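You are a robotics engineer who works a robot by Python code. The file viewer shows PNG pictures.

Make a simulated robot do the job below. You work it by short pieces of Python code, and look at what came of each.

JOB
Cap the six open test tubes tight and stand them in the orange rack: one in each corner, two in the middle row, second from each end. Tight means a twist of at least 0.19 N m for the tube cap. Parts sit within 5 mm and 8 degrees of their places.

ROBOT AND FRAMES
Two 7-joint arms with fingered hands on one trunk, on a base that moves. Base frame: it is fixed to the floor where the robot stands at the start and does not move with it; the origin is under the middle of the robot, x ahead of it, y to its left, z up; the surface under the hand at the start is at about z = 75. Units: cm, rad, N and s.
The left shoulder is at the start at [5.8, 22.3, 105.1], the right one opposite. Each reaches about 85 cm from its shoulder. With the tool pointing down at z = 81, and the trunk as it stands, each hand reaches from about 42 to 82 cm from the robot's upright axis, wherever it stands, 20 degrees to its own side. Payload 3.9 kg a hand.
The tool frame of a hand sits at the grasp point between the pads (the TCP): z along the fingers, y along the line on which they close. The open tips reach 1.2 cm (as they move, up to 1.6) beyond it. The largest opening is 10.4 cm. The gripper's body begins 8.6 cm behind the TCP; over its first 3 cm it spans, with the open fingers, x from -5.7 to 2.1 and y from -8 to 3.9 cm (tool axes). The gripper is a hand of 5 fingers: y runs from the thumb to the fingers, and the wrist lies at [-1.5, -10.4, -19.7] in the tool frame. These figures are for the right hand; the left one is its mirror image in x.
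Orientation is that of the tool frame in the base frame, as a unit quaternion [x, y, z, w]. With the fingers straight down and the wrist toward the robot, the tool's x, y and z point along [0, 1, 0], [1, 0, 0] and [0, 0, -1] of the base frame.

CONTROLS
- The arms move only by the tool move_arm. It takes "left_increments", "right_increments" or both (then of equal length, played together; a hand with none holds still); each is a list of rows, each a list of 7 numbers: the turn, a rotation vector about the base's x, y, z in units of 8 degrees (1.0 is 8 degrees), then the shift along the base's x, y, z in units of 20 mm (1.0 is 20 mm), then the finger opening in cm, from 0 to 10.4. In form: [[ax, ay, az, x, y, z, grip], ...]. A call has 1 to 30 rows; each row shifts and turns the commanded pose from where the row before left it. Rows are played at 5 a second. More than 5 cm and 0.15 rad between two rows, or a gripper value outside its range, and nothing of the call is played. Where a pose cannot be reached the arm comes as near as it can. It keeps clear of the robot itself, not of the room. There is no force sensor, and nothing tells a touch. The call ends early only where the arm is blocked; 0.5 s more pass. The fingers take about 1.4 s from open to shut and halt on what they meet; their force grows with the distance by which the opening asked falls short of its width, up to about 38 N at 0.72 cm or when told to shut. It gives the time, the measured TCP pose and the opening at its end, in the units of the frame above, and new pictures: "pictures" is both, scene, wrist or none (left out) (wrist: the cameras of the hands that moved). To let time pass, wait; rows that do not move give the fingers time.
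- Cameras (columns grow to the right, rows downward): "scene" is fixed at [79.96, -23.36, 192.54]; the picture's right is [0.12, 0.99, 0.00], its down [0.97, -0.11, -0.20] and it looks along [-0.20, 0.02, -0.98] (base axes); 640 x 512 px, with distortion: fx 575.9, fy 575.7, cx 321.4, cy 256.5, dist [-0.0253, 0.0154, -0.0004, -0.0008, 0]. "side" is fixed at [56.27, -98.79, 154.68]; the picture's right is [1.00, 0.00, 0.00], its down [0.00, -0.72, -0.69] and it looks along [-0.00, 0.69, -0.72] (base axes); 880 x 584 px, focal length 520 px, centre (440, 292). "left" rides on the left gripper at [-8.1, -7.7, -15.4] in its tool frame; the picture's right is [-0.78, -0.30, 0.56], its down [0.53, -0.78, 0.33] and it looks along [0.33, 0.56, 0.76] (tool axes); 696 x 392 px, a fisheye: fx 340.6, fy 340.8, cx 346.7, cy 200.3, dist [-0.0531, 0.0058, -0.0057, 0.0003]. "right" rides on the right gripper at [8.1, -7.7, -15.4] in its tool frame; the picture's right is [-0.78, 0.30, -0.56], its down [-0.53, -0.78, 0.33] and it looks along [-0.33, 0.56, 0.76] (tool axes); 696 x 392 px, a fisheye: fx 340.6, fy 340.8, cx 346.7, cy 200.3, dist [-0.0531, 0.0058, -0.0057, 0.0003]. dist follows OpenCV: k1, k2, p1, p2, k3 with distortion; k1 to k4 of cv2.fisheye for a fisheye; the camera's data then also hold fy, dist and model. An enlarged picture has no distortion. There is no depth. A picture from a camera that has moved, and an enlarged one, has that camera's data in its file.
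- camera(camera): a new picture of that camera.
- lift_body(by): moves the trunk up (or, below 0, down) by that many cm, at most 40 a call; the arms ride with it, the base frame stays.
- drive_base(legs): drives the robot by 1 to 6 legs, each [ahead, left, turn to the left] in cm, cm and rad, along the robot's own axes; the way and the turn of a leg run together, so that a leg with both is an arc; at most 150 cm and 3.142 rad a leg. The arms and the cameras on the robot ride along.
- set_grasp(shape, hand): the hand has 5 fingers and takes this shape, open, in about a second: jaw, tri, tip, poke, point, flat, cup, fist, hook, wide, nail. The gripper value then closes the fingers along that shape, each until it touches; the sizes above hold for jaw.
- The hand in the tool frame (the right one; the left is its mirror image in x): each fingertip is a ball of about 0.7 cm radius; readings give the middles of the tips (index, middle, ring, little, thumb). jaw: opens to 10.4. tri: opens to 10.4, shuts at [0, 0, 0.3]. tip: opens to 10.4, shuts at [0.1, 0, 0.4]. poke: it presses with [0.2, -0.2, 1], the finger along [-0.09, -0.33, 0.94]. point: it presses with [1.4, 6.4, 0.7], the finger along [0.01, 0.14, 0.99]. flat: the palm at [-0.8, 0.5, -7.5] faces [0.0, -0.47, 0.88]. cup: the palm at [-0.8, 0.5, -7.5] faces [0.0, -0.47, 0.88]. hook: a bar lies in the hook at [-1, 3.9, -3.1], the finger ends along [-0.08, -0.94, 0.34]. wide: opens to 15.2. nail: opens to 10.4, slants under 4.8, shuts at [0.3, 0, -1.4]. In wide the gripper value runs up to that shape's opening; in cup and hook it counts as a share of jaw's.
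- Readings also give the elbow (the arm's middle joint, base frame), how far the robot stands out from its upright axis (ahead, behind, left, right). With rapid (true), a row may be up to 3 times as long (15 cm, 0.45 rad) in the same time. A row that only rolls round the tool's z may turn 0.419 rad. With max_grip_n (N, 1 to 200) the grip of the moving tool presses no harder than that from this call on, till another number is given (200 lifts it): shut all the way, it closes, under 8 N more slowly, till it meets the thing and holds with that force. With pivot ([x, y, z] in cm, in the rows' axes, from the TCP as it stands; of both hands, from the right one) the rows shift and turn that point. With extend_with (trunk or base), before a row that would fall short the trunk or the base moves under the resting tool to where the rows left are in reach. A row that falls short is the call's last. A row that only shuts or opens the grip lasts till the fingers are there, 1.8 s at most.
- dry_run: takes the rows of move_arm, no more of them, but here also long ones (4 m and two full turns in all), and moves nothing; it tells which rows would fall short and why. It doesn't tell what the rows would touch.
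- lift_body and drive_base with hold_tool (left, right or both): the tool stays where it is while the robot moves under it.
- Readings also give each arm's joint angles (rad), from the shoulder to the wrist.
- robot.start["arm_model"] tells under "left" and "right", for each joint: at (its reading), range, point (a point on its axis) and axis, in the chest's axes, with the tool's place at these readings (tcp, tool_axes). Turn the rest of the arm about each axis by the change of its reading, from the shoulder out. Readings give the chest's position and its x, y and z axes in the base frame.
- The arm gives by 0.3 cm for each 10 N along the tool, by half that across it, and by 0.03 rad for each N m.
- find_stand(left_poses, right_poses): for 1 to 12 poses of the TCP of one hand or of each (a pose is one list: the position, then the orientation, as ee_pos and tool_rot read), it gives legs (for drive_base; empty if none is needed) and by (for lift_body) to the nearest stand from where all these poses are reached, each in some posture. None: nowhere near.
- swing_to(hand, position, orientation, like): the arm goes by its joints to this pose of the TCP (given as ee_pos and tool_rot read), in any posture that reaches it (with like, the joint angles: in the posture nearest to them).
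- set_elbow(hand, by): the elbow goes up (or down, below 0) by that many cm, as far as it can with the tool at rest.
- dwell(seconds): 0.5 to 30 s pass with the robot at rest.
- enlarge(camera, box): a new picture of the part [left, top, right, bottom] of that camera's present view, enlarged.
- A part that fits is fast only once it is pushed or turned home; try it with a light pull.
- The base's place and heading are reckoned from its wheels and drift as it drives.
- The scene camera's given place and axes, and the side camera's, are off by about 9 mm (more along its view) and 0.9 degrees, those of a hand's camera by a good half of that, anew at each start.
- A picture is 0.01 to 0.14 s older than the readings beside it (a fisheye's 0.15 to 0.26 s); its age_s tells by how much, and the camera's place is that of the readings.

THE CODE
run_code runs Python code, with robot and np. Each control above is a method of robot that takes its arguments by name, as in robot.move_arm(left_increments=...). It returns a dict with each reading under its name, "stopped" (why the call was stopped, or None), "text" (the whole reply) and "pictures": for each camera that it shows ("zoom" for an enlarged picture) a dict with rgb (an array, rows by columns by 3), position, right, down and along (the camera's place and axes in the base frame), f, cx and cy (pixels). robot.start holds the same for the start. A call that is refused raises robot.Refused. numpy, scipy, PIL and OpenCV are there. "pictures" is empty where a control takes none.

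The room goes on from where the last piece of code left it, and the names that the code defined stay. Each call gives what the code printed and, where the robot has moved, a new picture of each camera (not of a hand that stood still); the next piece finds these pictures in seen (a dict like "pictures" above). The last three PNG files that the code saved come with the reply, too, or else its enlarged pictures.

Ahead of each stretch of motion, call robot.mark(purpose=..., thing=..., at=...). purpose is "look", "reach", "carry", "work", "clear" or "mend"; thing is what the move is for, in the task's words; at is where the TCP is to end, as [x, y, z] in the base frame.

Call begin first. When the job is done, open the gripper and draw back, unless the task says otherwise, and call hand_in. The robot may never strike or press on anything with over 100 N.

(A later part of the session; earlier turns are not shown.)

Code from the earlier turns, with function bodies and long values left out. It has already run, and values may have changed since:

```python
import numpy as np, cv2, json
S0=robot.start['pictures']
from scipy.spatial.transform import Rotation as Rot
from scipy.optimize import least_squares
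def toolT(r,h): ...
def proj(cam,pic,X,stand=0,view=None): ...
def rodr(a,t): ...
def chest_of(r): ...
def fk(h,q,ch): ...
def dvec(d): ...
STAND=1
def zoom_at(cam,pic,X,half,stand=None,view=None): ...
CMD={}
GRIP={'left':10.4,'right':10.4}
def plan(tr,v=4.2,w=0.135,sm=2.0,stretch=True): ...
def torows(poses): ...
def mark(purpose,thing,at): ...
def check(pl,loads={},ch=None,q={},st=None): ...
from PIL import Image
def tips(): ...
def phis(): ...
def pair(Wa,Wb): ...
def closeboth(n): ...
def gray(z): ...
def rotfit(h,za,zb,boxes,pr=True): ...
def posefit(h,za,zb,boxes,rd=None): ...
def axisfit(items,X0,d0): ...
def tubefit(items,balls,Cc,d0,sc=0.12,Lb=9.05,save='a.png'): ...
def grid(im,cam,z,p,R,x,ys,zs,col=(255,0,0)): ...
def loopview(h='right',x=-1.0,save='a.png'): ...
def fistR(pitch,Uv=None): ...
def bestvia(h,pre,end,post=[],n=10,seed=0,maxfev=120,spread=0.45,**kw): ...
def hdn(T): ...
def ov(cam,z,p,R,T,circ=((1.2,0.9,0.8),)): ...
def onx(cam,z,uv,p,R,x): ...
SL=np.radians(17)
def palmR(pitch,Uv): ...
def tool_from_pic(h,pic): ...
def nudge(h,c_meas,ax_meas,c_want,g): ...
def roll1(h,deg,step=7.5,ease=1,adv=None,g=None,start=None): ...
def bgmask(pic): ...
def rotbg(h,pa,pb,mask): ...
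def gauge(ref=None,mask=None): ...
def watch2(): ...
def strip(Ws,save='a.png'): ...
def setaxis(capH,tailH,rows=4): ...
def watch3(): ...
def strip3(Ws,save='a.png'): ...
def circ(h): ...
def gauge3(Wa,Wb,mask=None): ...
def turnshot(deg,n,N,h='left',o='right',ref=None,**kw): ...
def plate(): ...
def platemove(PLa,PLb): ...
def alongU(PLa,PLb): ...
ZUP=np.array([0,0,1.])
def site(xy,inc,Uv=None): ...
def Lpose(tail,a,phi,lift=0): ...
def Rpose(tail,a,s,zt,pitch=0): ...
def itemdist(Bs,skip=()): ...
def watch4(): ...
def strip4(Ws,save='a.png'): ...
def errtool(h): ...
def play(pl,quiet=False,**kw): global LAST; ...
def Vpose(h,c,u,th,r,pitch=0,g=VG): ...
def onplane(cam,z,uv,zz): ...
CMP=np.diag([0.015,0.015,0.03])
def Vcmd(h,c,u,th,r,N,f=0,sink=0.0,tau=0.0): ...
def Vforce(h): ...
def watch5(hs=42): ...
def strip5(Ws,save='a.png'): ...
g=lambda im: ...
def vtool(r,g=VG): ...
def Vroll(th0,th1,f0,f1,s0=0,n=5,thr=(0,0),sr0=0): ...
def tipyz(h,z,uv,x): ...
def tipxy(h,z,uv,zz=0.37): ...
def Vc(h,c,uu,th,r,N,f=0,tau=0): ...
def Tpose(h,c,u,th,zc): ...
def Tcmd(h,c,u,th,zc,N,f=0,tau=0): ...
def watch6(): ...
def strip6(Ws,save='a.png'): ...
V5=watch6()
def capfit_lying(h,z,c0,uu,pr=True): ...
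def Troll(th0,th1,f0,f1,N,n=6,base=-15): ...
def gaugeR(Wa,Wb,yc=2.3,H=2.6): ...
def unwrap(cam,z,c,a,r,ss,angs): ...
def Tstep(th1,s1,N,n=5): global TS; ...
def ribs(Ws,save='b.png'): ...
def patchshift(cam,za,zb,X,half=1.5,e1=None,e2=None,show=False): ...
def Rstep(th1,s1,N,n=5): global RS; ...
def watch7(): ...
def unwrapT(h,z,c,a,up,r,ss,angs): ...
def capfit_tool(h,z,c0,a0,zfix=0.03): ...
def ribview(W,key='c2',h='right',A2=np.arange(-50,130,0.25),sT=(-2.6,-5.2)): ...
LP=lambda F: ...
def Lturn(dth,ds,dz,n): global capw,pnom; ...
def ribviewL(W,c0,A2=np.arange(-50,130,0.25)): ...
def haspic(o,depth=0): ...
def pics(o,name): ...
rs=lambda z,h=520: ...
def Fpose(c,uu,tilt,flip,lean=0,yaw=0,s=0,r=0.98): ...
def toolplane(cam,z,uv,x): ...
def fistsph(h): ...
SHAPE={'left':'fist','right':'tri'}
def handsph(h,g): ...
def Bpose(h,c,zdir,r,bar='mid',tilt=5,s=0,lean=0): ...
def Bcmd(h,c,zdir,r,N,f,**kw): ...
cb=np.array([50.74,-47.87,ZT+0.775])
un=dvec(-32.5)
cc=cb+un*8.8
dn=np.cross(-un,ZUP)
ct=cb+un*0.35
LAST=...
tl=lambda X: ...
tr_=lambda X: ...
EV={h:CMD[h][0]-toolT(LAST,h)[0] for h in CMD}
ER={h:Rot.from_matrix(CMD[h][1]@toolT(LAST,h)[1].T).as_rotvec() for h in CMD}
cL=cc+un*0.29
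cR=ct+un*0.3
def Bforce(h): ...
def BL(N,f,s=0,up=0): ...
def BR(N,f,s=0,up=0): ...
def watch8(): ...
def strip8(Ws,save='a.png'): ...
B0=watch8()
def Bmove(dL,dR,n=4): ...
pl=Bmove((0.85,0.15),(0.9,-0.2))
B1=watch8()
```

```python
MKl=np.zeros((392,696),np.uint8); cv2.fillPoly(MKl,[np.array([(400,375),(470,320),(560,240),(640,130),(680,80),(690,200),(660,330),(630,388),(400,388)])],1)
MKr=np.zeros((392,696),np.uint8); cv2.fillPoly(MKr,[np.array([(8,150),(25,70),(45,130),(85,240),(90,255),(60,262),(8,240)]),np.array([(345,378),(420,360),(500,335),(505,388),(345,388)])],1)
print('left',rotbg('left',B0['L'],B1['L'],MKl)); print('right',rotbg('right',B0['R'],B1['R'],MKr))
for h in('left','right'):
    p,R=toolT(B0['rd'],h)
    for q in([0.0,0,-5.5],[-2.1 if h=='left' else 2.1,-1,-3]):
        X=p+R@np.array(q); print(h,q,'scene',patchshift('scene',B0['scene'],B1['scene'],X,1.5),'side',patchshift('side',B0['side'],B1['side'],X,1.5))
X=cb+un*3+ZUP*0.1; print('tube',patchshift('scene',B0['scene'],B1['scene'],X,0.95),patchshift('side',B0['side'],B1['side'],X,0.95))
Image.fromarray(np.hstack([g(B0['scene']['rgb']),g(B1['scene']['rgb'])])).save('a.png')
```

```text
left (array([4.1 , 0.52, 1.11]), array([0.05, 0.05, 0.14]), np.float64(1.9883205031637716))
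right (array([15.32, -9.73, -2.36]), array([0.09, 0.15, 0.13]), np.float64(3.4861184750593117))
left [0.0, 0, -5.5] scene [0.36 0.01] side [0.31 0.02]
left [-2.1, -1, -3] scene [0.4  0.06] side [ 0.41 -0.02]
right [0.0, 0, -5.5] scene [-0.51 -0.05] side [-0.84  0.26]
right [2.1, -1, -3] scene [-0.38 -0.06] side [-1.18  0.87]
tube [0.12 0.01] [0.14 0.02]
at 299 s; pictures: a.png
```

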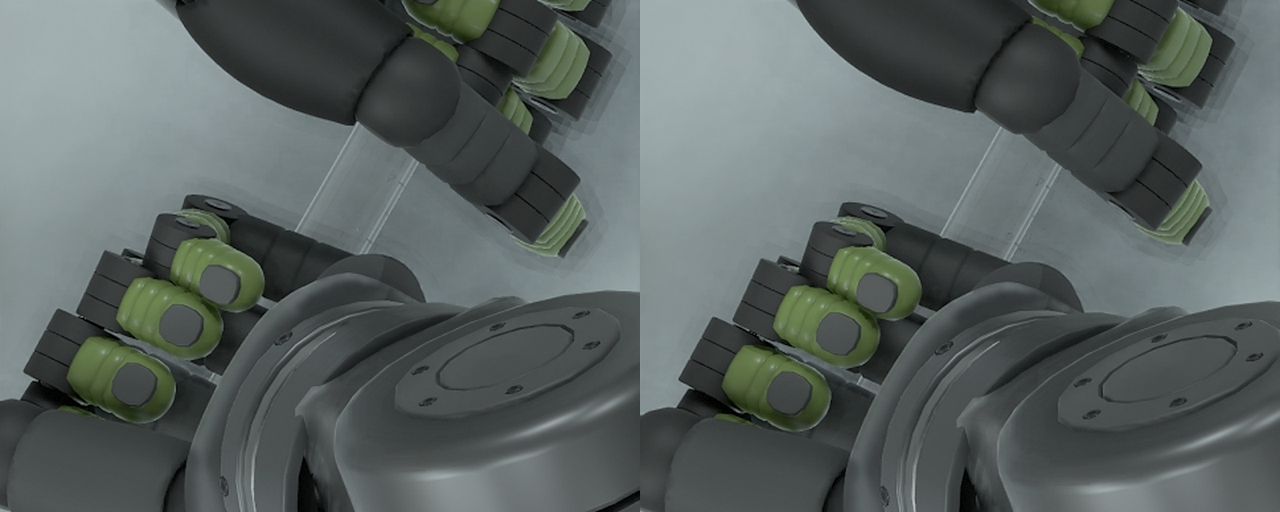

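```python
def Bmove(dL,dR,n=4,tl=0,tr=0):
    """dX=(back, down) in cm; tl,tr add tilt about the contact line"""
    pl={}
    for h,(bk,dz),zd,ti,c in(('left',dL,-dn,tl,cc+ZUP*0.98),('right',dR,dn,tr,ct+ZUP*0.775)):
        p,R=CMD[h]; pa,_=toolT(LAST,h); pl[h]=[]
        for t in np.linspace(0,1,n+1):
            t1=min(1,2*t); Q=rodr(np.cross(zd,-ZUP),np.radians(ti*t1)); pl[h].append((p+(Q-np.eye(3))@(pa-c)-zd*bk*t-ZUP*dz*t1,Q@R,0.0))
    return pl
pl=Bmove((0.7,0.4),(0.75,0.3),n=6,tl=3,tr=8); print([ (pl[h][-1][1][2,2],CMD[h][1][2,2]) for h in pl]); check(pl)
mark('work','tube cap',pl['left'][-1][0]); play(pl)
def Bforce(h):
    p,R=toolT(LAST,h); e=CMD[h][0]-p-EV[h]; M=(Rot.from_matrix(CMD[h][1]@R.T).as_rotvec()-ER[h])/0.03; zd=dn*(1 if h=='right' else -1)
    return 'down %.2f (N~%.0f) back %.2f (pull~%.0f) axial %.2f | M_x %.2f'%(-e[2],-e[2]/0.035,-e@zd,-e@zd/0.031,e@un,M@R[:,0])
B2=watch8(); strip8([B1,B2])
X=cb+un*3+ZUP*0.1; print('tube',patchshift('scene',B1['scene'],B2['scene'],X,0.95),patchshift('side',B1['side'],B2['side'],X,0.95))
```

```text
[(np.float64(-0.1852674563204154), np.float64(-0.13358368880532717)), (np.float64(-0.22725018267512068), np.float64(-0.08950690549924722))]
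left: arm-table 12.4 hand-table -0.3 rack 13.3(row 0) joint margin 0.64(j2) maxdq 0.01 ikerr 0.000 end q [ 1.49  0.24 -1.61  1.27  1.95 -0.89  2.19] elbow [ 59. -12.  97.]
right: arm-table 11.1 hand-table -1.1 rack 43.2(row 0) joint margin 0.16(j7) maxdq 0.05 ikerr 0.000 end q [ 1.2   0.86 -1.37  2.04  1.37 -0.87  2.83] elbow [ 20. -76.  94.]
left-right clearance [1.6 1.6 1.6 1.6 1.6 1.6 1.6]
left t=300.2 pos [ 56.07 -57.47  79.28] err [-0.51 -0.08  1.04] rot err [ 0.01 -0.02 -0.  ] grip 0.00
right t=300.2 pos [ 53.43 -42.93  78.35] err [0.28 0.41 1.09] rot err [-0.03 -0.01  0.01] grip 0.00
left  down 1.15 (N~33) back 0.32 (pull~10) axial 0.13 | M_x 0.53
right down 1.21 (N~35) back 0.49 (pull~16) axial -0.19 | M_x 0.64
left w 0.00 [[-0.51, -0.51, -5.72], [1.08, -0.73, -5.8], [-2.1, 1.77, -1.87]]
right w 0.00 [[0.55, -0.48, -5.8], [-0.93, -0.73, -5.79], [2.05, 1.79, -1.84]]
tube [0.01 0.04] [-0.75  0.08]
at 300 s; pictures: scene, right, left, side, a.png
```

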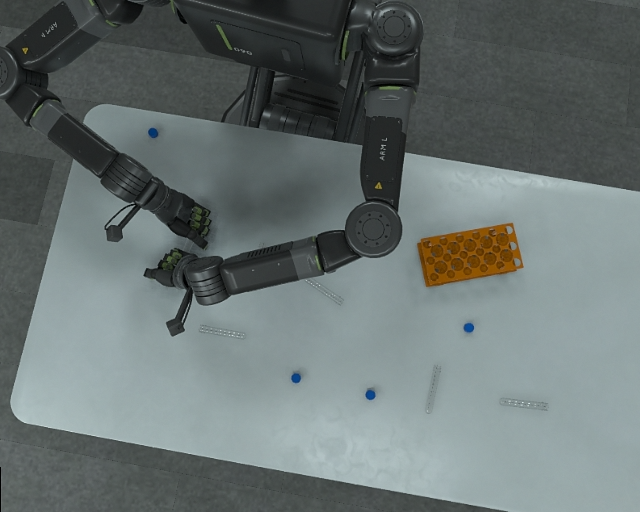

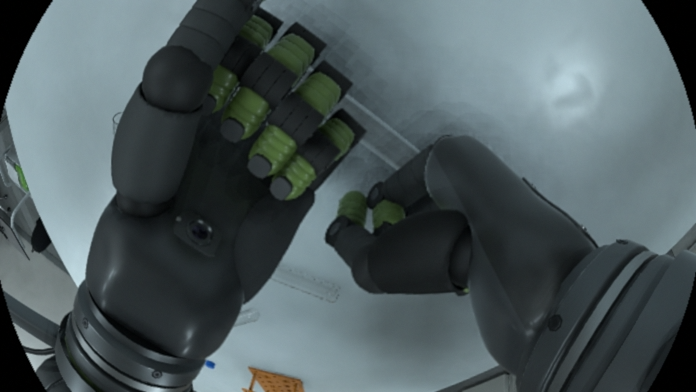

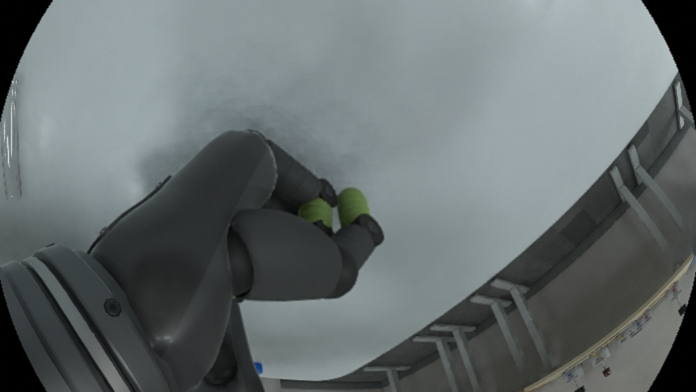

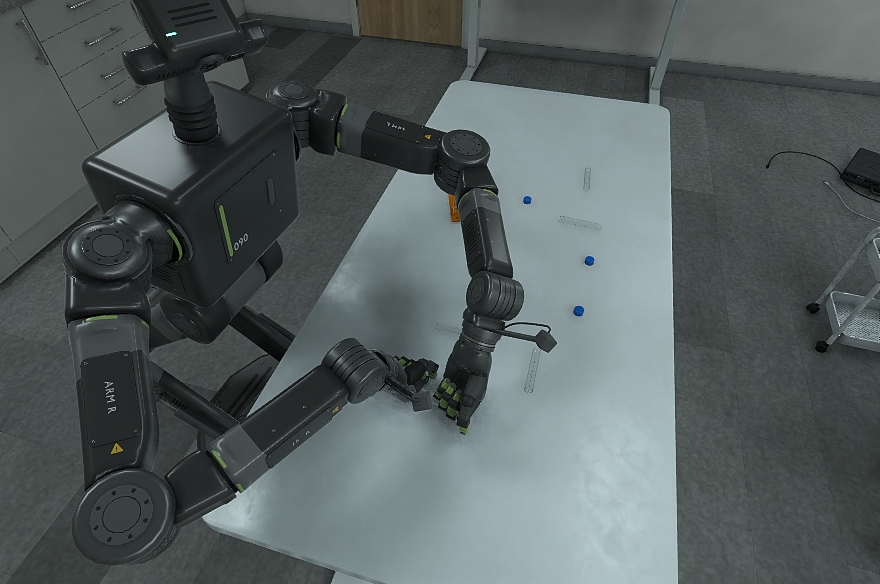

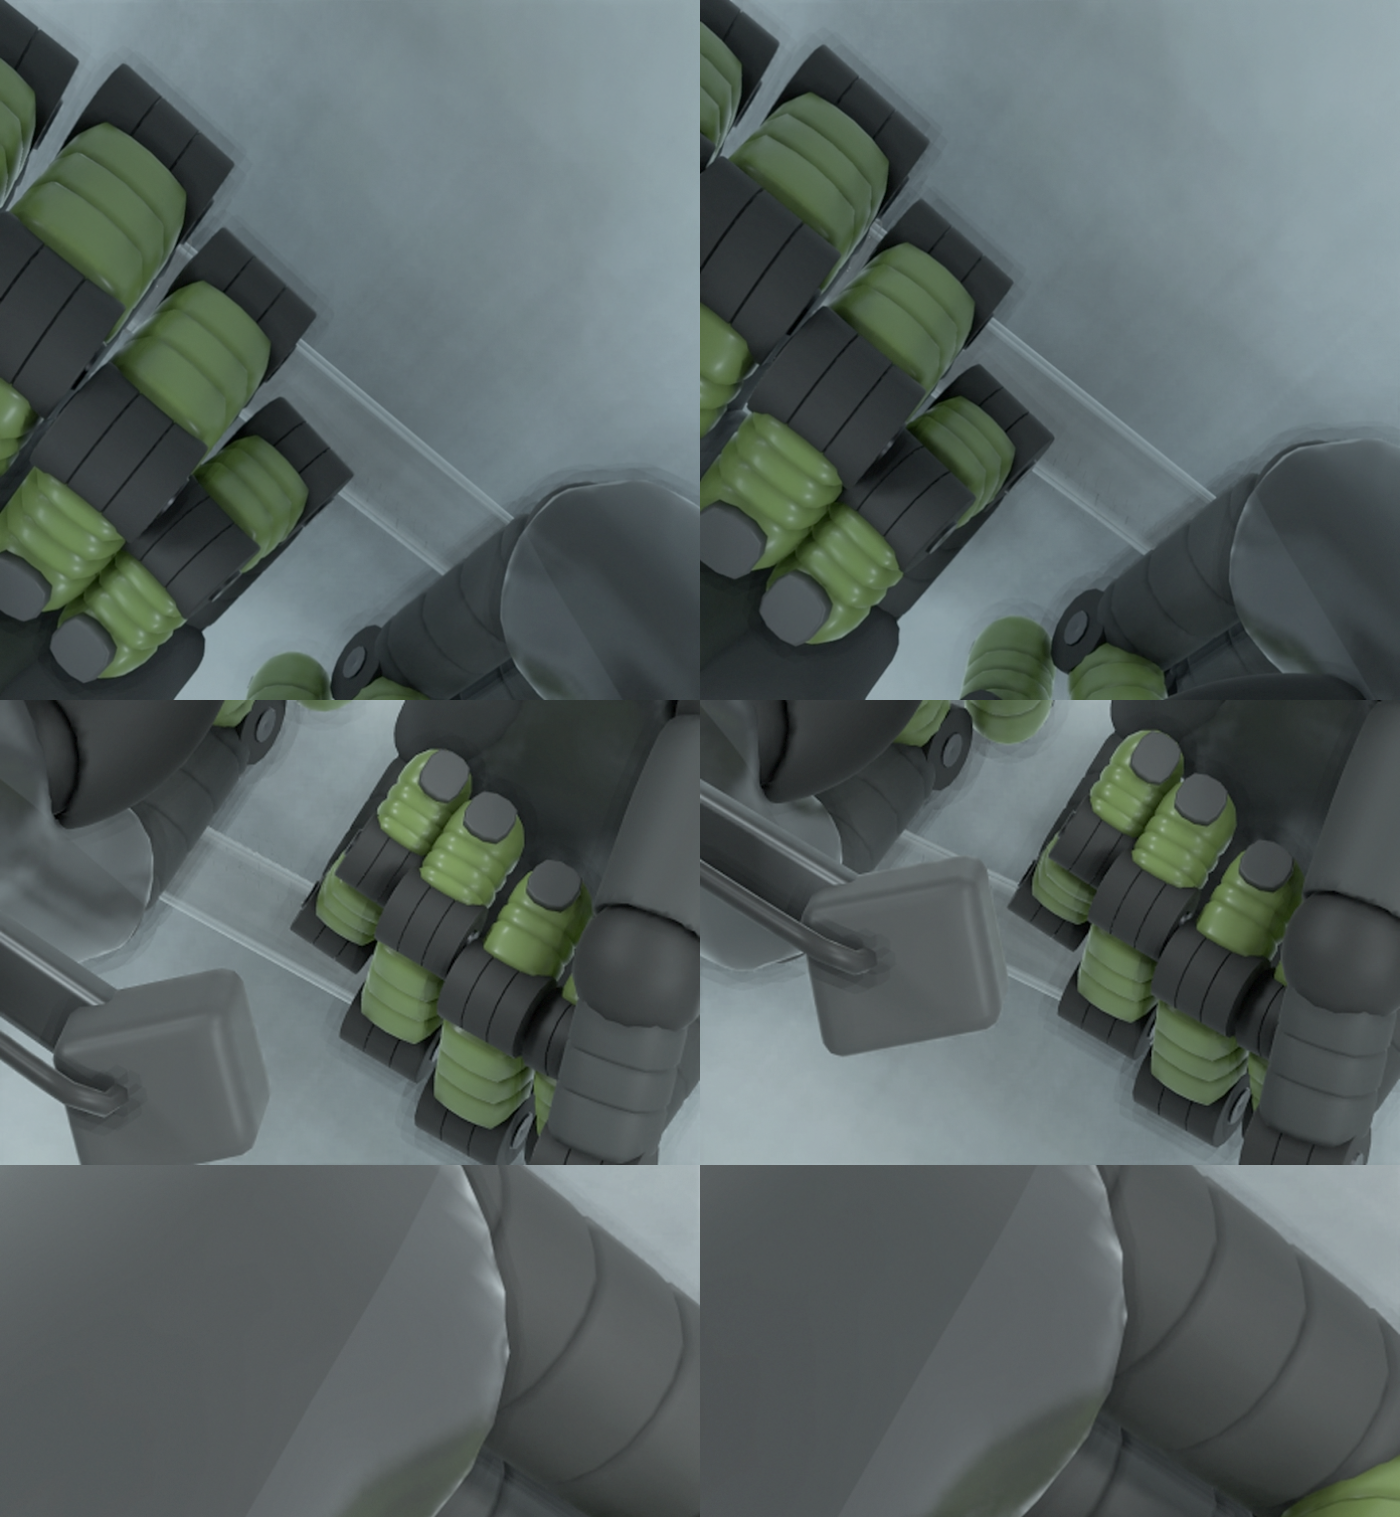

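```python
def skew(v): return np.array([[0,-v[2],v[1]],[v[2],0,-v[0]],[-v[1],v[0],0]])
def statedat(W,h,ctool,uu,r):
    p,R=toolT(W['rd'],h); pc,Rc=W['cmd'][h]; q=np.array(W['rd'][h+'_joint angles']); _,_,ps,axs=fk(h,q,chest_of(W['rd']))
    J=np.vstack([np.cross(axs,p-ps).T,axs.T]); y=np.r_[p-pc,Rot.from_matrix(R@Rc.T).as_rotvec()]
    return dict(h=h,R=R,J=J,y=y,rc=R@np.array(ctool),u=uu,r=r)
ST=[]
for n,ct_,uu in(('V10',(-0.17,0.57,1.35),77),('V11',None,75),('V12',(-0.1,0.15,1.48),77),('V13',None,79),('V14',None,84)):
    W=globals()[n]; e=[statedat(W,'right',(-0.1,2.3,1.8),dvec(uu),0.775*0.87)]
    if ct_ is not None: e.append(statedat(W,'left',ct_,dvec(uu),0.98))
    ST.append((n,e))
for n,sl,sr in(('B0',0,0),('B1',0.17,0.1),('B2',0.47,0.05)):
    W=globals()[n]; e=[]
    for h,c,r in(('right',cb+un*0.35+dn*sr,0.775),('left',cc+dn*sl,0.98)):
        p,R=toolT(W['rd'],h); e.append(statedat(W,h,R.T@(c-p),un,r))
    ST.append((n,e))
def predict(s,F,tau,cj,ks=1.0):
    """F: force on the hand; tau tightening twist in the thread"""
    d_=np.cross(-s['u'],ZUP); sg=1 if s['h']=='left' else -1; f=-sg*(F@d_); Mv=sg*s['u']*(tau*100-s['r']*f); M=np.cross(s['rc'],F)+Mv
    W_=np.r_[F,M]; return np.r_[s['R']@CMP@s['R'].T@F*ks,0.0003*M*ks]+s['J']@(cj*(s['J'].T@W_))
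def fitarm(fix=None,pr=True):
    nst=sum(len(e) for _,e in ST)
    def f(x):
        cj=np.r_[[x[1]]*4,[x[0]]*3]*1e-5 if fix is None else np.r_[[fix[1]]*4,[fix[0]]*3]*1e-5; o=[]; k=2+12; off=x[2:14].reshape(2,2,3)
        for n,e in ST:
            tau=x[k]; k+=1
            if n=='V11': o.append([tau/0.01])
            else: o.append([tau/0.5])
            for s in e:
                F=x[k:k+3]*10; k+=3; r_=predict(s,F,tau,cj)-s['y']; i=int(s['h']=='right')
                r_[:3]+=(-EV[s['h']]+off[i,1]*0.7 if n[0]=='B' else (np.array([0,0.15,-0.2]) if i==0 else np.array([0.03,-0.12,-0.1]))+off[i,0])
                o+=[r_[:3]/0.09,r_[3:]/0.004,[F@s['u']/12]]
        return np.concatenate(o+[x[2:14]/0.1,x[:2]/30])
    x0=np.r_[1,0.3,np.zeros(12+len(ST)+3*nst)]; s=least_squares(f,x0); sd=np.sqrt(np.diag(np.linalg.inv(s.jac.T@s.jac)))
    print('wrist, arm give mrad/Nm',s.x[:2] if fix is None else fix,'+-',sd[:2],'cost %.1f dof %d'%(s.cost,len(s.fun)-len(s.x)))
    k=14
    for n,e in ST:
        t='%s tau %.2f+-%.2f'%(n,s.x[k],sd[k]); k+=1
        for st in e:
            F=s.x[k:k+3]*10; d_=np.cross(-st['u'],ZUP); sg=1 if st['h']=='left' else -1; t+=' | %s N %.0f f %.0f ax %.0f'%(st['h'],F[2],-sg*F@d_,F@st['u']); k+=3
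        if pr: print(t)
    return s
s_=fitarm(); fitarm((0,0),False); fitarm((2,1),False); fitarm((4,1),False)
```

```text
wrist, arm give mrad/Nm [3.59 1.4 ] +- [1.68 0.38] cost 17.7 dof 52
V10 tau 0.09+-0.12 | right N 17 f 7 ax 2 | left N 12 f 1 ax 1
V11 tau -0.00+-0.01 | right N 15 f 4 ax 1
V12 tau 0.24+-0.13 | right N 19 f 10 ax 0 | left N 13 f 6 ax 1
V13 tau 0.32+-0.16 | right N 16 f 8 ax 0
V14 tau 0.29+-0.16 | right N 21 f 12 ax 1
B0 tau 0.33+-0.17 | right N 17 f -5 ax 0 | left N 9 f -4 ax -3
B1 tau 0.42+-0.16 | right N 14 f 2 ax 1 | left N 11 f 1 ax -3
B2 tau 0.39+-0.19 | right N 17 f 4 ax 2 | left N 15 f 2 ax -2
wrist, arm give mrad/Nm (0, 0) +- [30. 30.] cost 87.9 dof 52
wrist, arm give mrad/Nm (2, 1) +- [30. 30.] cost 18.5 dof 52
wrist, arm give mrad/Nm (4, 1) +- [30. 30.] cost 19.3 dof 52
at 300 s; pictures: none, as the robot has not moved
```

```python
def predict(s,F,tau,cj,ks=1.0,kr=1.0):
    d_=np.cross(-s['u'],ZUP); sg=1 if s['h']=='left' else -1; f=-sg*(F@d_); Mv=sg*s['u']*(tau*100-s['r']*f); M=np.cross(s['rc'],F)+Mv
    W_=np.r_[F,M]; return np.r_[s['R']@CMP@s['R'].T@F*ks,0.0003*M*kr]+s['J']@(cj*(s['J'].T@W_))
def fitarm(ksf=None,kr=1.0,pr=True,pcw=None):
    nst=sum(len(e) for _,e in ST); N0=4
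    def f(x):
        cj=np.r_[x[2],x[2],x[1],x[1],[x[0]]*3]*1e-5; ks=x[3] if ksf is None else ksf; o=[]; k=N0+12; off=x[N0:N0+12].reshape(2,2,3)
        for n,e in ST:
            tau=x[k]; k+=1
            o.append([tau/(0.01 if n=='V11' else 0.06 if n=='B0' else 0.5)])
            for s in e:
                F=x[k:k+3]*10; k+=3; r_=predict(s,F,tau,cj,ks,kr)-s['y']; i=int(s['h']=='right')
                r_[:3]+=(-EV[s['h']]+off[i,1]*0.7 if n[0]=='B' else (np.array([0,0.15,-0.2]) if i==0 else np.array([0.03,-0.12,-0.1]))+off[i,0])
                d_=np.cross(-s['u'],ZUP); sg=1 if s['h']=='left' else -1; ff=-sg*(F@d_)
                o+=[r_[:3]/0.09,r_[3:]/0.004,[F@s['u']/8]]
                if n[0]=='B':
                    t=np.arcsin(-s['R'][2,2])-np.radians(6); o.append([(tau*100-s['r']*(ff+ff*np.cos(t)-F[2]*np.sin(t)))/1.5])
        return np.concatenate(o+[x[N0:N0+12]/0.1,x[:4]/30,np.minimum(x[:3],0)/0.01])
    x0=np.r_[1,0.5,0.5,1,np.zeros(12+len(ST)+3*nst)]; s=least_squares(f,x0); sd=np.sqrt(np.diag(np.linalg.inv(s.jac.T@s.jac)))
    print('wrist, elbow, shoulder, ks',s.x[:4],'+-',sd[:4],'cost %.1f dof %d'%(s.cost,len(s.fun)-len(s.x)))
    k=N0+12
    for n,e in ST:
        t='%s tau %.2f+-%.2f'%(n,s.x[k],sd[k]); k+=1
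        for st in e:
            F=s.x[k:k+3]*10; d_=np.cross(-st['u'],ZUP); sg=1 if st['h']=='left' else -1; t+=' | %s N %.0f f %.0f ax %.0f'%(st['h'],F[2],-sg*F@d_,F@st['u']); k+=3
        if pr: print(t)
    return s
s_=fitarm(); s1=fitarm(1.0); fitarm(0.5,pr=False); fitarm(1.5,pr=False);
```

```text
wrist, elbow, shoulder, ks [2.24 0.53 1.13 1.04] +- [0.85 0.34 0.35 0.22] cost 22.3 dof 61
V10 tau 0.14+-0.13 | right N 21 f 9 ax 4 | left N 13 f 4 ax -1
V11 tau -0.00+-0.01 | right N 18 f 3 ax 2
V12 tau 0.29+-0.14 | right N 23 f 11 ax 2 | left N 15 f 9 ax -1
V13 tau 0.36+-0.17 | right N 20 f 9 ax 2
V14 tau 0.35+-0.16 | right N 25 f 15 ax 2
B0 tau -0.09+-0.02 | right N 23 f -5 ax 1 | left N 13 f -4 ax -3
B1 tau 0.03+-0.02 | right N 19 f 2 ax 1 | left N 16 f 2 ax -4
B2 tau 0.06+-0.03 | right N 24 f 6 ax 3 | left N 21 f 4 ax -1
wrist, elbow, shoulder, ks [ 2.25  0.54  1.14 -0.  ] +- [ 0.84  0.33  0.34 30.  ] cost 22.3 dof 61
V10 tau 0.14+-0.13 | right N 21 f 9 ax 4 | left N 14 f 4 ax -1
V11 tau -0.00+-0.01 | right N 19 f 3 ax 2
V12 tau 0.29+-0.14 | right N 24 f 11 ax 2 | left N 16 f 9 ax -1
V13 tau 0.36+-0.17 | right N 20 f 9 ax 2
V14 tau 0.35+-0.16 | right N 25 f 15 ax 2
B0 tau -0.09+-0.02 | right N 23 f -5 ax 1 | left N 13 f -4 ax -3
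B1 tau 0.03+-0.02 | right N 19 f 2 ax 1 | left N 16 f 2 ax -4
B2 tau 0.07+-0.03 | right N 24 f 6 ax 3 | left N 21 f 4 ax -1
wrist, elbow, shoulder, ks [2.53 0.64 1.29 0.  ] +- [ 0.78  0.3   0.31 30.  ] cost 26.4 dof 61
wrist, elbow, shoulder, ks [ 2.35  0.32  1.16 -0.  ] +- [ 0.93  0.37  0.39 30.  ] cost 24.4 dof 61
at 300 s; pictures: none, as the robot has not moved
```

```python
CJ=np.array([1.14,1.14,0.54,0.54,2.25,2.25,2.25])*1e-5
def flat_view(cam,z,c0,uu,s0,s1,w=1.3,k=110,zz=None):
    dd=np.cross(-uu,ZUP); ss=np.arange(s0,s1,1/k); ww=np.arange(w,-w,-1/k); X=c0+ss[None,:,None]*uu+ww[:,None,None]*dd
    uv=proj(cam,z,X.reshape(-1,3),STAND).reshape(len(ww),len(ss),2).astype(np.float32); im=cv2.remap(z['rgb'],uv[...,0],uv[...,1],cv2.INTER_CUBIC)
    G_=im.astype(np.float32).mean(2); return np.clip(128+(G_-cv2.GaussianBlur(G_,(0,0),15))*7,0,255).astype(np.uint8)
rows=[]
for W in(B0,B1,B2):
    rows.append(np.hstack([flat_view(cam,W[k_],cb,un,0.8,5.5) for cam,k_ in(('right','r'),('scene','scene'),('side','side'))]))
im=np.repeat(np.vstack(rows)[...,None],3,2)
for i in range(3):
    for y in(-0.775,0.775): im[int(i*286+143-y*110),::6]=(255,0,0)
Image.fromarray(im).save('a.png')
```

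```text
at 300 s; pictures: a.png
```

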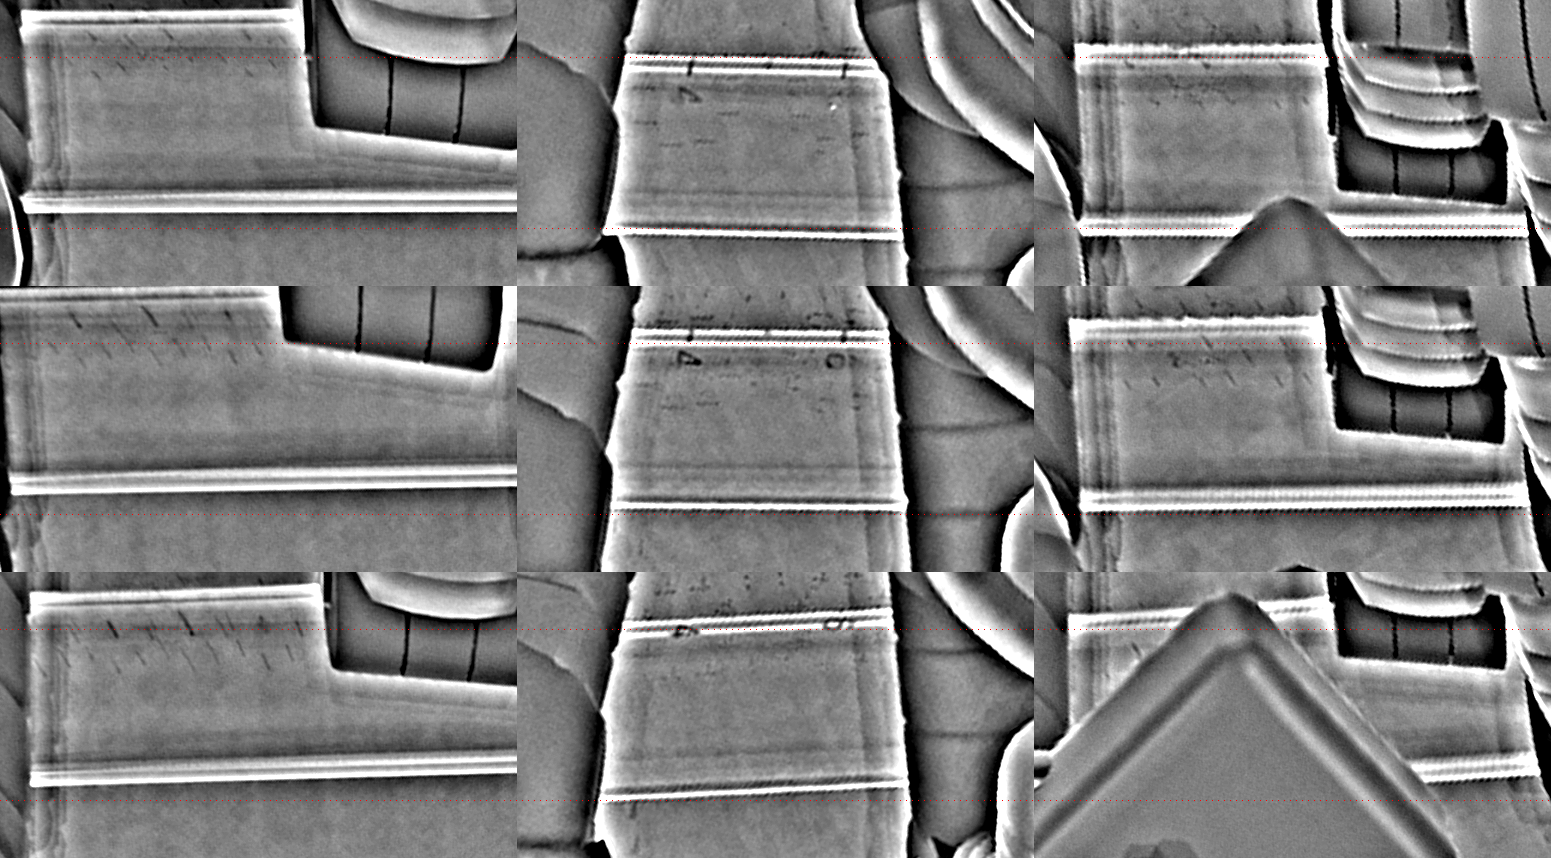

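```python
TOL={'left':4.0,'right':4.0}
def play(pl,quiet=False,**kw):
    global LAST
    n=len(next(iter(pl.values())))-1; nc=int(np.ceil(n/30)); cuts=[int(round(x)) for x in np.linspace(0,n,nc+1)]
    for a,b in zip(cuts[:-1],cuts[1:]):
        r=robot.move_arm(**{h+'_increments':torows(ps[a:b+1]) for h,ps in pl.items()},**kw); LAST=r
        for h,ps in pl.items(): CMD[h]=ps[b][:2]; GRIP[h]=ps[b][2]
        bad=r['stopped'] is not None
        for h in pl:
            p,R=toolT(r,h); e=p-CMD[h][0]; er=Rot.from_matrix(R@CMD[h][1].T).as_rotvec(); fist=SHAPE[h]=='fist'
            if not quiet or bad: print('%s t=%.1f pos %s err %s rot err %s grip %.2f'%(h,r['time'],p,e,er,r[h+'_grip_width']))
            if np.linalg.norm(e)>(4.0 if fist else 1.0) or np.linalg.norm(er)>(0.15 if fist else 0.06): bad=True
        if bad: print(r['text']); raise RuntimeError('move fell short or stopped')
    return r
def Cmat(h,p,R,q=None):
    q=np.array(LAST[h+'_joint angles'] if q is None else q); _,_,ps,axs=fk(h,q,chest_of(LAST)); J=np.vstack([np.cross(axs,p-ps).T,axs.T])
    C=J@np.diag(CJ)@J.T; C[:3,:3]+=R@CMP@R.T; C[3:,3:]+=0.0003*np.eye(3); return C
def contactX(h):
    return (cc+dn*SL+ZUP*0.98) if h=='left' else (cb+un*0.35+dn*SR+ZUP*0.775)
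def giveof(h,N,f,ax=0,p=None,R=None,X=None,q=None):
    if p is None: p,R=toolT(LAST,h)
    X=contactX(h) if X is None else X; F=ZUP*N-dn*f*(1 if h=='left' else -1)+un*ax
    return Cmat(h,p,R,q)@np.r_[F,np.cross(X-p,F)]
def Bforce(h):
    p,R=toolT(LAST,h); y=np.r_[p-CMD[h][0]+EV[h],Rot.from_matrix(R@CMD[h][1].T).as_rotvec()+ER[h]*0.5]; w=np.r_[[1/0.12]*3,[1/0.005]*3]
    A_=np.stack([giveof(h,*e) for e in np.eye(3)],1); x=np.linalg.lstsq(A_*w[:,None],y*w,rcond=None)[0]; t=np.arcsin(-R[2,2])-np.radians(5); r=0.0098 if h=='left' else 0.00775
    return 'N %.0f pull %.0f axial %.0f tilt %.0f -> twist %.2f | resid %s'%(*x,np.degrees(t),r*(x[1]*(1+np.cos(t))-x[0]*np.sin(t)),((A_@x-y)*w).round(1))
def Bload(dL,dR,n=6):
    """dX=(dN,df,stroke back,dtilt): change of the load and of the real pose"""
    pl={}
    for h,(dN,df,bk,ti),zd in(('left',dL,-dn),('right',dR,dn)):
        p,R=CMD[h]; pa,_=toolT(LAST,h); c=contactX(h); pl[h]=[]; gN=giveof(h,dN,0); gf=giveof(h,0,df)
        for t in np.linspace(0,1,n+1):
            t1=min(1,2*t); t2=np.clip((t-0.15)/0.55,0,1); t3=max(0,2*t-1); Q=rodr(np.cross(zd,-ZUP),np.radians(ti*t1)); gv=gN*t1+gf*t2
            pl[h].append((p+(Q-np.eye(3))@(pa-c)-zd*bk*t3-gv[:3]-ZUP*0.003*dN*t1,Rot.from_rotvec(-gv[3:]).as_matrix()@Q@R,0.0))
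    return pl
SL,SR=0.47,0.05
for h in CMD: print(h,Bforce(h),giveof(h,10,0),giveof(h,0,10))
pl=Bload((11,7,0.3,0),(16,8,0.05,-2)); print({h:(pl[h][-1][0]-CMD[h][0]) for h in pl}); check(pl)
mark('work','tube cap',pl['left'][-1][0]); play(pl)
B3=watch8()
def marksview(Ws,save='a.png'):
    im=np.repeat(np.vstack([np.hstack([flat_view(cam,W[k_],cb,un,0.8,5.5) for cam,k_ in(('right','r'),('scene','scene'),('side','side'))]) for W in Ws])[...,None],3,2)
    for i in range(len(Ws)):
        for y in(-0.775,0.775): im[int(i*286+143-y*110),::6]=(255,0,0)
    Image.fromarray(im).save(save)
marksview([B2,B3]); strip8([B2,B3],'b.png')
```

```text
left N 19 pull 4 axial -2 tilt 7 -> twist 0.06 | resid [ 1.2 -1.9 -0.9  1.3  0.7  0.6] [ 0.1  -0.12  0.54  0.01 -0.01  0.  ] [-0.56 -0.51  0.09 -0.01  0.01 -0.  ]
right N 24 pull 7 axial 3 tilt 9 -> twist 0.07 | resid [ 1.3 -0.2  0.   0.5  0.9 -0.6] [ 0.15  0.    0.46 -0.01 -0.    0.  ] [ 0.2   0.56  0.13  0.01 -0.01  0.01]
{'left': array([ 0.44,  0.74, -0.69]), 'right': array([-0.46, -0.55, -0.7 ])}
left: arm-table 11.8 hand-table -1.0 rack 13.5(row 6) joint margin 0.64(j2) maxdq 0.01 ikerr 0.000 end q [ 1.48  0.26 -1.63  1.27  1.98 -0.87  2.16] elbow [ 59. -12.  97.]
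right: arm-table 11.0 hand-table -1.9 rack 43.7(row 0) joint margin 0.18(j7) maxdq 0.02 ikerr 0.000 end q [ 1.15  0.89 -1.36  2.04  1.41 -0.8   2.76] elbow [ 19. -77.  93.]
left-right clearance [1.6 1.7 1.7 1.8 1.9 1.9 1.9]
left t=301.9 pos [ 56.6  -56.99  79.17] err [-0.42 -0.34  1.62] rot err [ 0.02 -0.02  0.01] grip 0.00
right t=301.9 pos [ 53.34 -43.24  78.42] err [0.65 0.65 1.86] rot err [-0.05 -0.02  0.01] grip 9.60
left  N 30 pull 5 axial -4 tilt 7 -> twist 0.06 | resid [ 0.4 -1.1 -0.8  1.2 -0.  -0.3]
right N 39 pull 10 axial 2 tilt 7 -> twist 0.12 | resid [ 0.7 -0.3  0.3  0.7  1.1  0.1]
left w 0.00 [[-0.51, -0.51, -5.72], [1.02, -0.85, -5.9], [-2.1, 1.77, -1.87]]
right w 9.60 [[0.52, -0.61, -5.91], [-0.93, -0.73, -5.79], [2.05, 1.79, -1.84]]
at 302 s; pictures: scene, right, left, side, a.png, b.png
```

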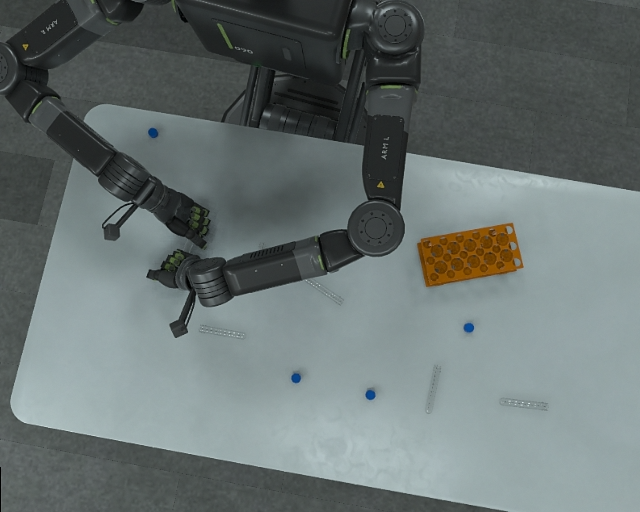

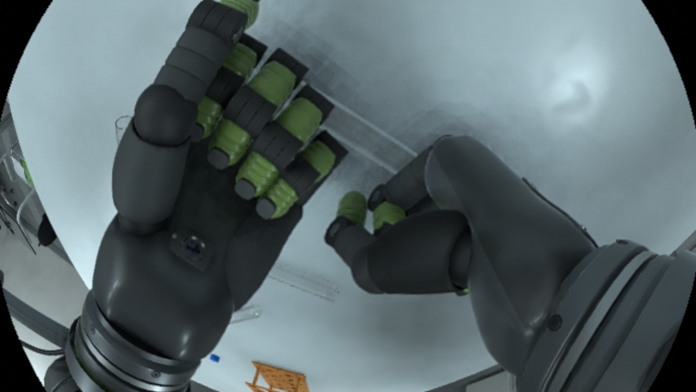

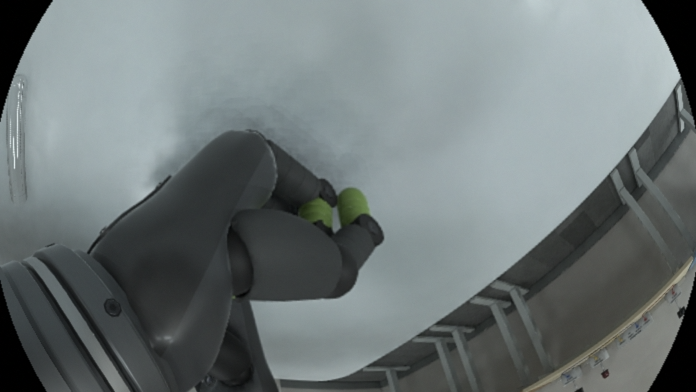

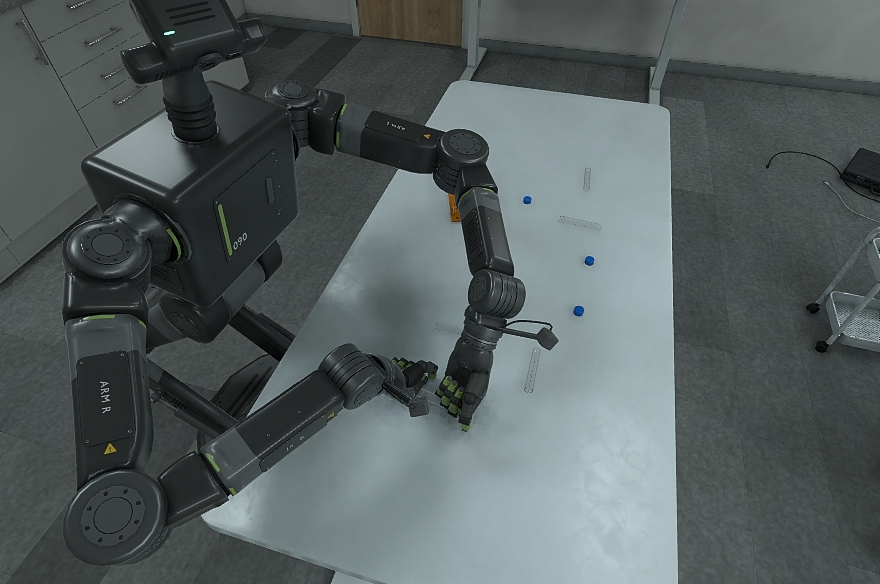

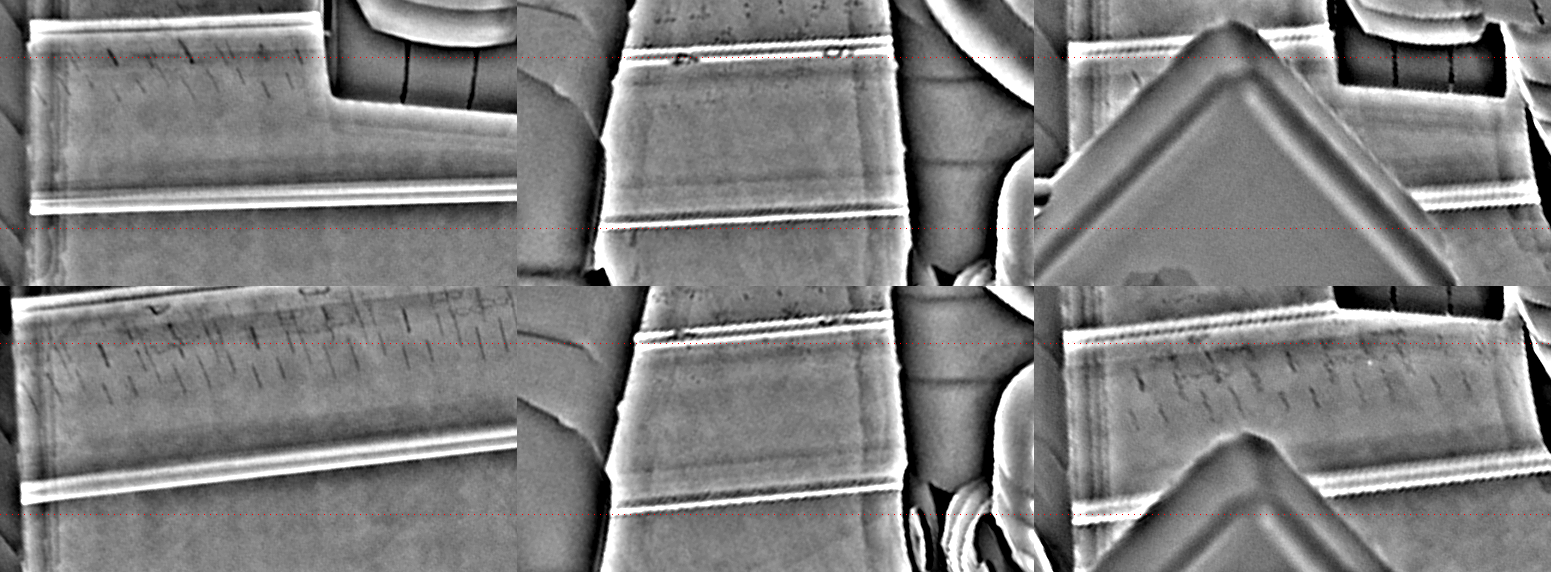

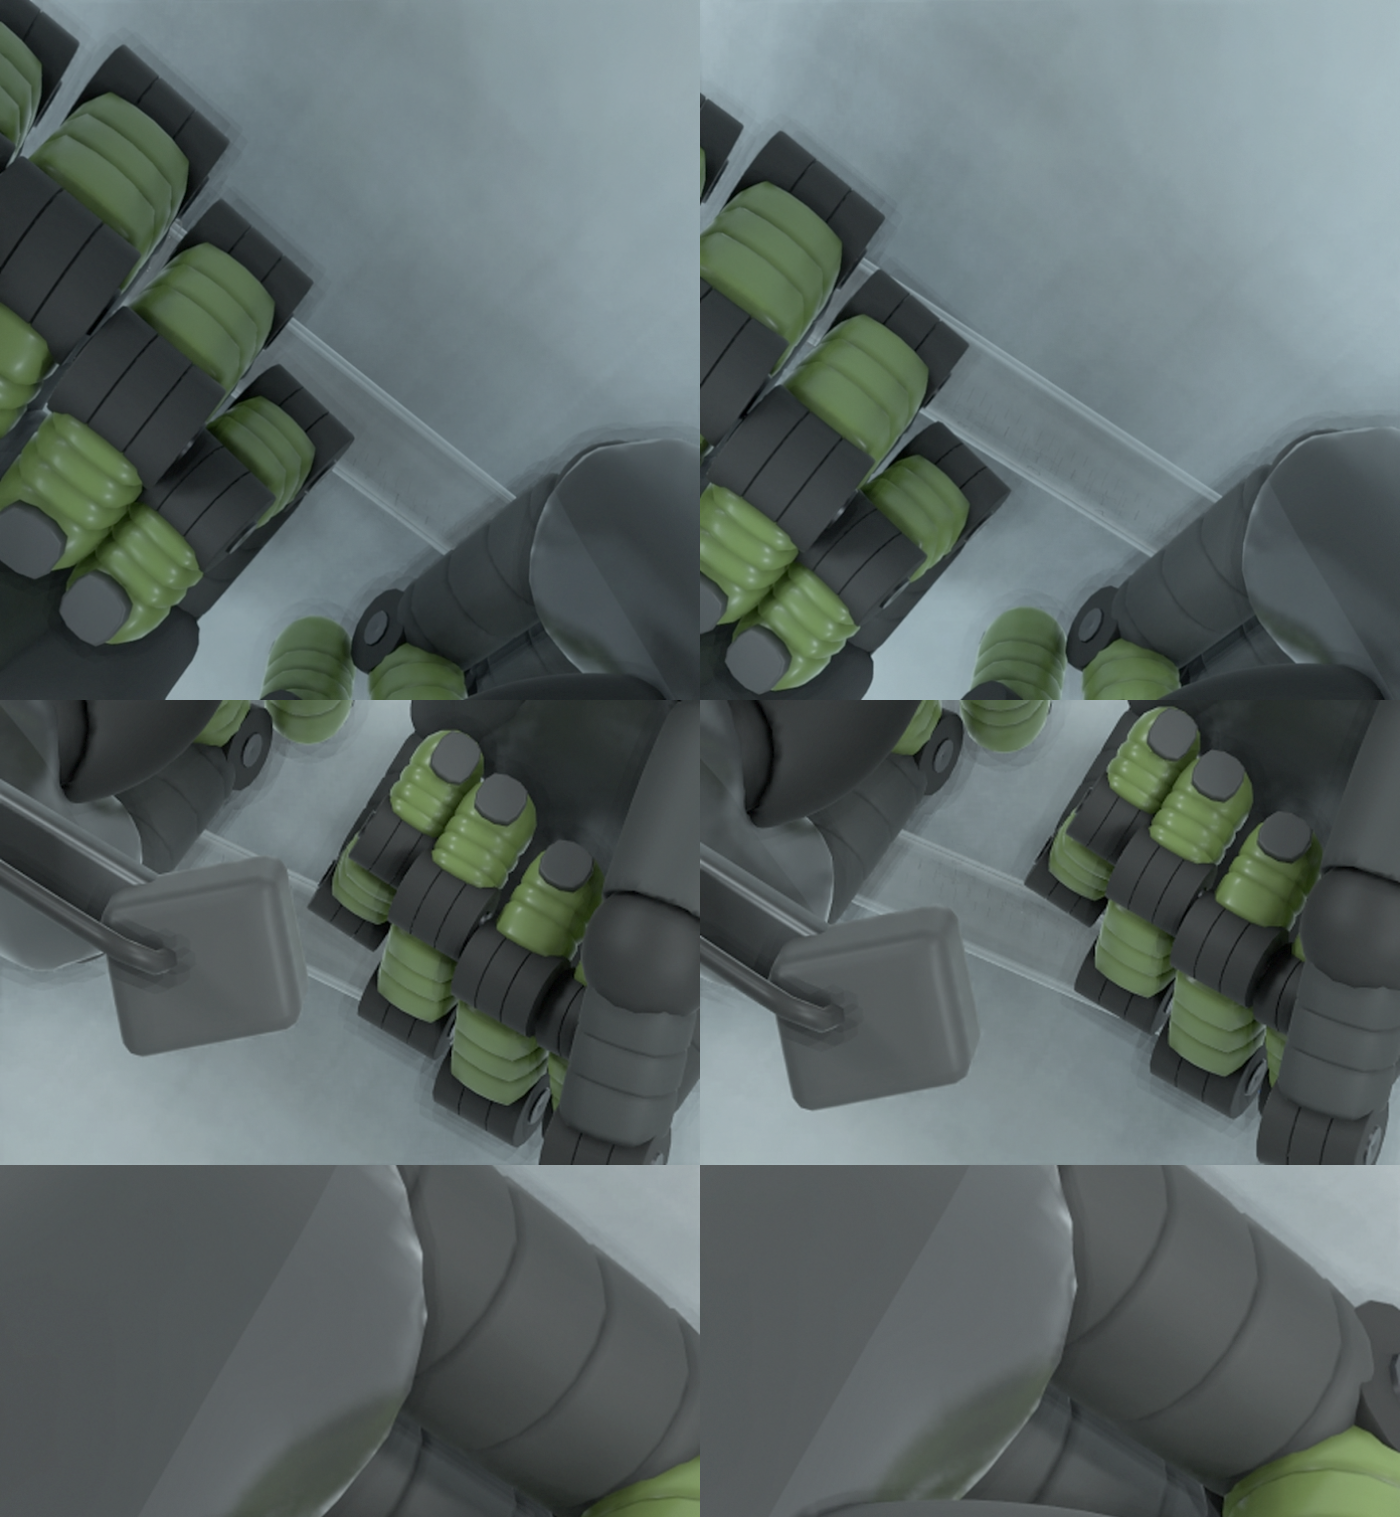

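```python
import time, linecache, inspect
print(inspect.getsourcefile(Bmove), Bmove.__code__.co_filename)
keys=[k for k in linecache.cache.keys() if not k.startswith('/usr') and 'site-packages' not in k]
print(len(keys), keys[:5], keys[-5:])
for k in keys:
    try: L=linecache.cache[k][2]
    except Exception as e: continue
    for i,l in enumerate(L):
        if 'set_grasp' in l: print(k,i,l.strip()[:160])
```

```text
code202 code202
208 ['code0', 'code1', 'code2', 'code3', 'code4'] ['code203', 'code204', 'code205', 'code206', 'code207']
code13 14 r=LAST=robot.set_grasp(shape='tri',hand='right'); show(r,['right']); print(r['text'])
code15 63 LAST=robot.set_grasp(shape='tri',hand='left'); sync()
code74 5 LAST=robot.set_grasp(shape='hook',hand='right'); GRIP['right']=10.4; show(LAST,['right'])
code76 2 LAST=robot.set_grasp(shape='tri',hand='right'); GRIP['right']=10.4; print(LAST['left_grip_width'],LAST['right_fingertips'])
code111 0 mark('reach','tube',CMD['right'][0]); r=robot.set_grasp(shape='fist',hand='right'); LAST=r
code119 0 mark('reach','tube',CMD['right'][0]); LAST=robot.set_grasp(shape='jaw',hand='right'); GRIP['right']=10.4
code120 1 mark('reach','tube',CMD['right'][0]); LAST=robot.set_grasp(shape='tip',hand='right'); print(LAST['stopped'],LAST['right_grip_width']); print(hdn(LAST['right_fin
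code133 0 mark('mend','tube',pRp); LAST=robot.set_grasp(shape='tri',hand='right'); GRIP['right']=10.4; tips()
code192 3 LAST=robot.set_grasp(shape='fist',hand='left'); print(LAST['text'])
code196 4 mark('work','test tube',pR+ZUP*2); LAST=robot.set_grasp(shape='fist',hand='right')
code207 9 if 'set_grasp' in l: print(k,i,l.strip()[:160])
at 302 s; pictures: none, as the robot has not moved
```

```python
B4=watch8(); strip8([B3,B4]); print(LAST['text'])
```

```text
left  N 30 pull 5 axial -4 tilt 7 -> twist 0.06 | resid [ 0.4 -1.1 -0.8  1.2 -0.  -0.3]
right N 39 pull 10 axial 2 tilt 7 -> twist 0.12 | resid [ 0.7 -0.3  0.3  0.7  1.1  0.1]
left w 0.00 [[-0.51, -0.51, -5.72], [1.02, -0.85, -5.9], [-2.1, 1.77, -1.87]]
right w 9.60 [[0.52, -0.61, -5.91], [-0.93, -0.73, -5.79], [2.05, 1.79, -1.84]]
time: 301.9
left_ee_pos: [56.6, -56.99, 79.17]
left_tool_rot: [0.218, 0.745, -0.607, -0.17]
left_grip_width: 0.0
left_shape: fist
left_fingertips: [[-0.51, -0.51, -5.72], [1.02, -0.85, -5.9], [2.54, -1.07, -6.31], [3.68, -0.98, -6.59], [-2.1, 1.77, -1.87]]
left_joint angles: [1.532, 0.253, -1.639, 1.304, 1.957, -0.883, 2.234]
left_elbow: [59.4, -12.42, 98.42]
right_ee_pos: [53.34, -43.24, 78.42]
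right_tool_rot: [0.749, -0.212, 0.181, -0.601]
right_grip_width: 9.6
right_shape: fist
right_fingertips: [[0.52, -0.61, -5.91], [-0.93, -0.73, -5.79], [-2.5, -0.91, -6.19], [-3.73, -1.03, -6.66], [2.05, 1.79, -1.84]]
right_joint angles: [1.199, 0.859, -1.354, 2.059, 1.363, -0.866, 2.831]
right_elbow: [20.06, -76.56, 94.16]
left joints allow a turn about the tool's z of: [3.142, -1.047]
right joints allow a turn about the tool's z of: [1.745, -6.283]
trunk travel left (down, up): [-17.5, 21.6]
robot x, y, heading: [14.01, -24.14, -0.389]
stands out: [58.4, 42.7, 35.4, 52.6]
chest position: [15.26, -24.72, 105.82]
chest axes: [[0.911, -0.3802, -0.16], [0.385, 0.9229, -0.001], [0.148, -0.0607, 0.9871]]
at 302 s; pictures: a.png
```

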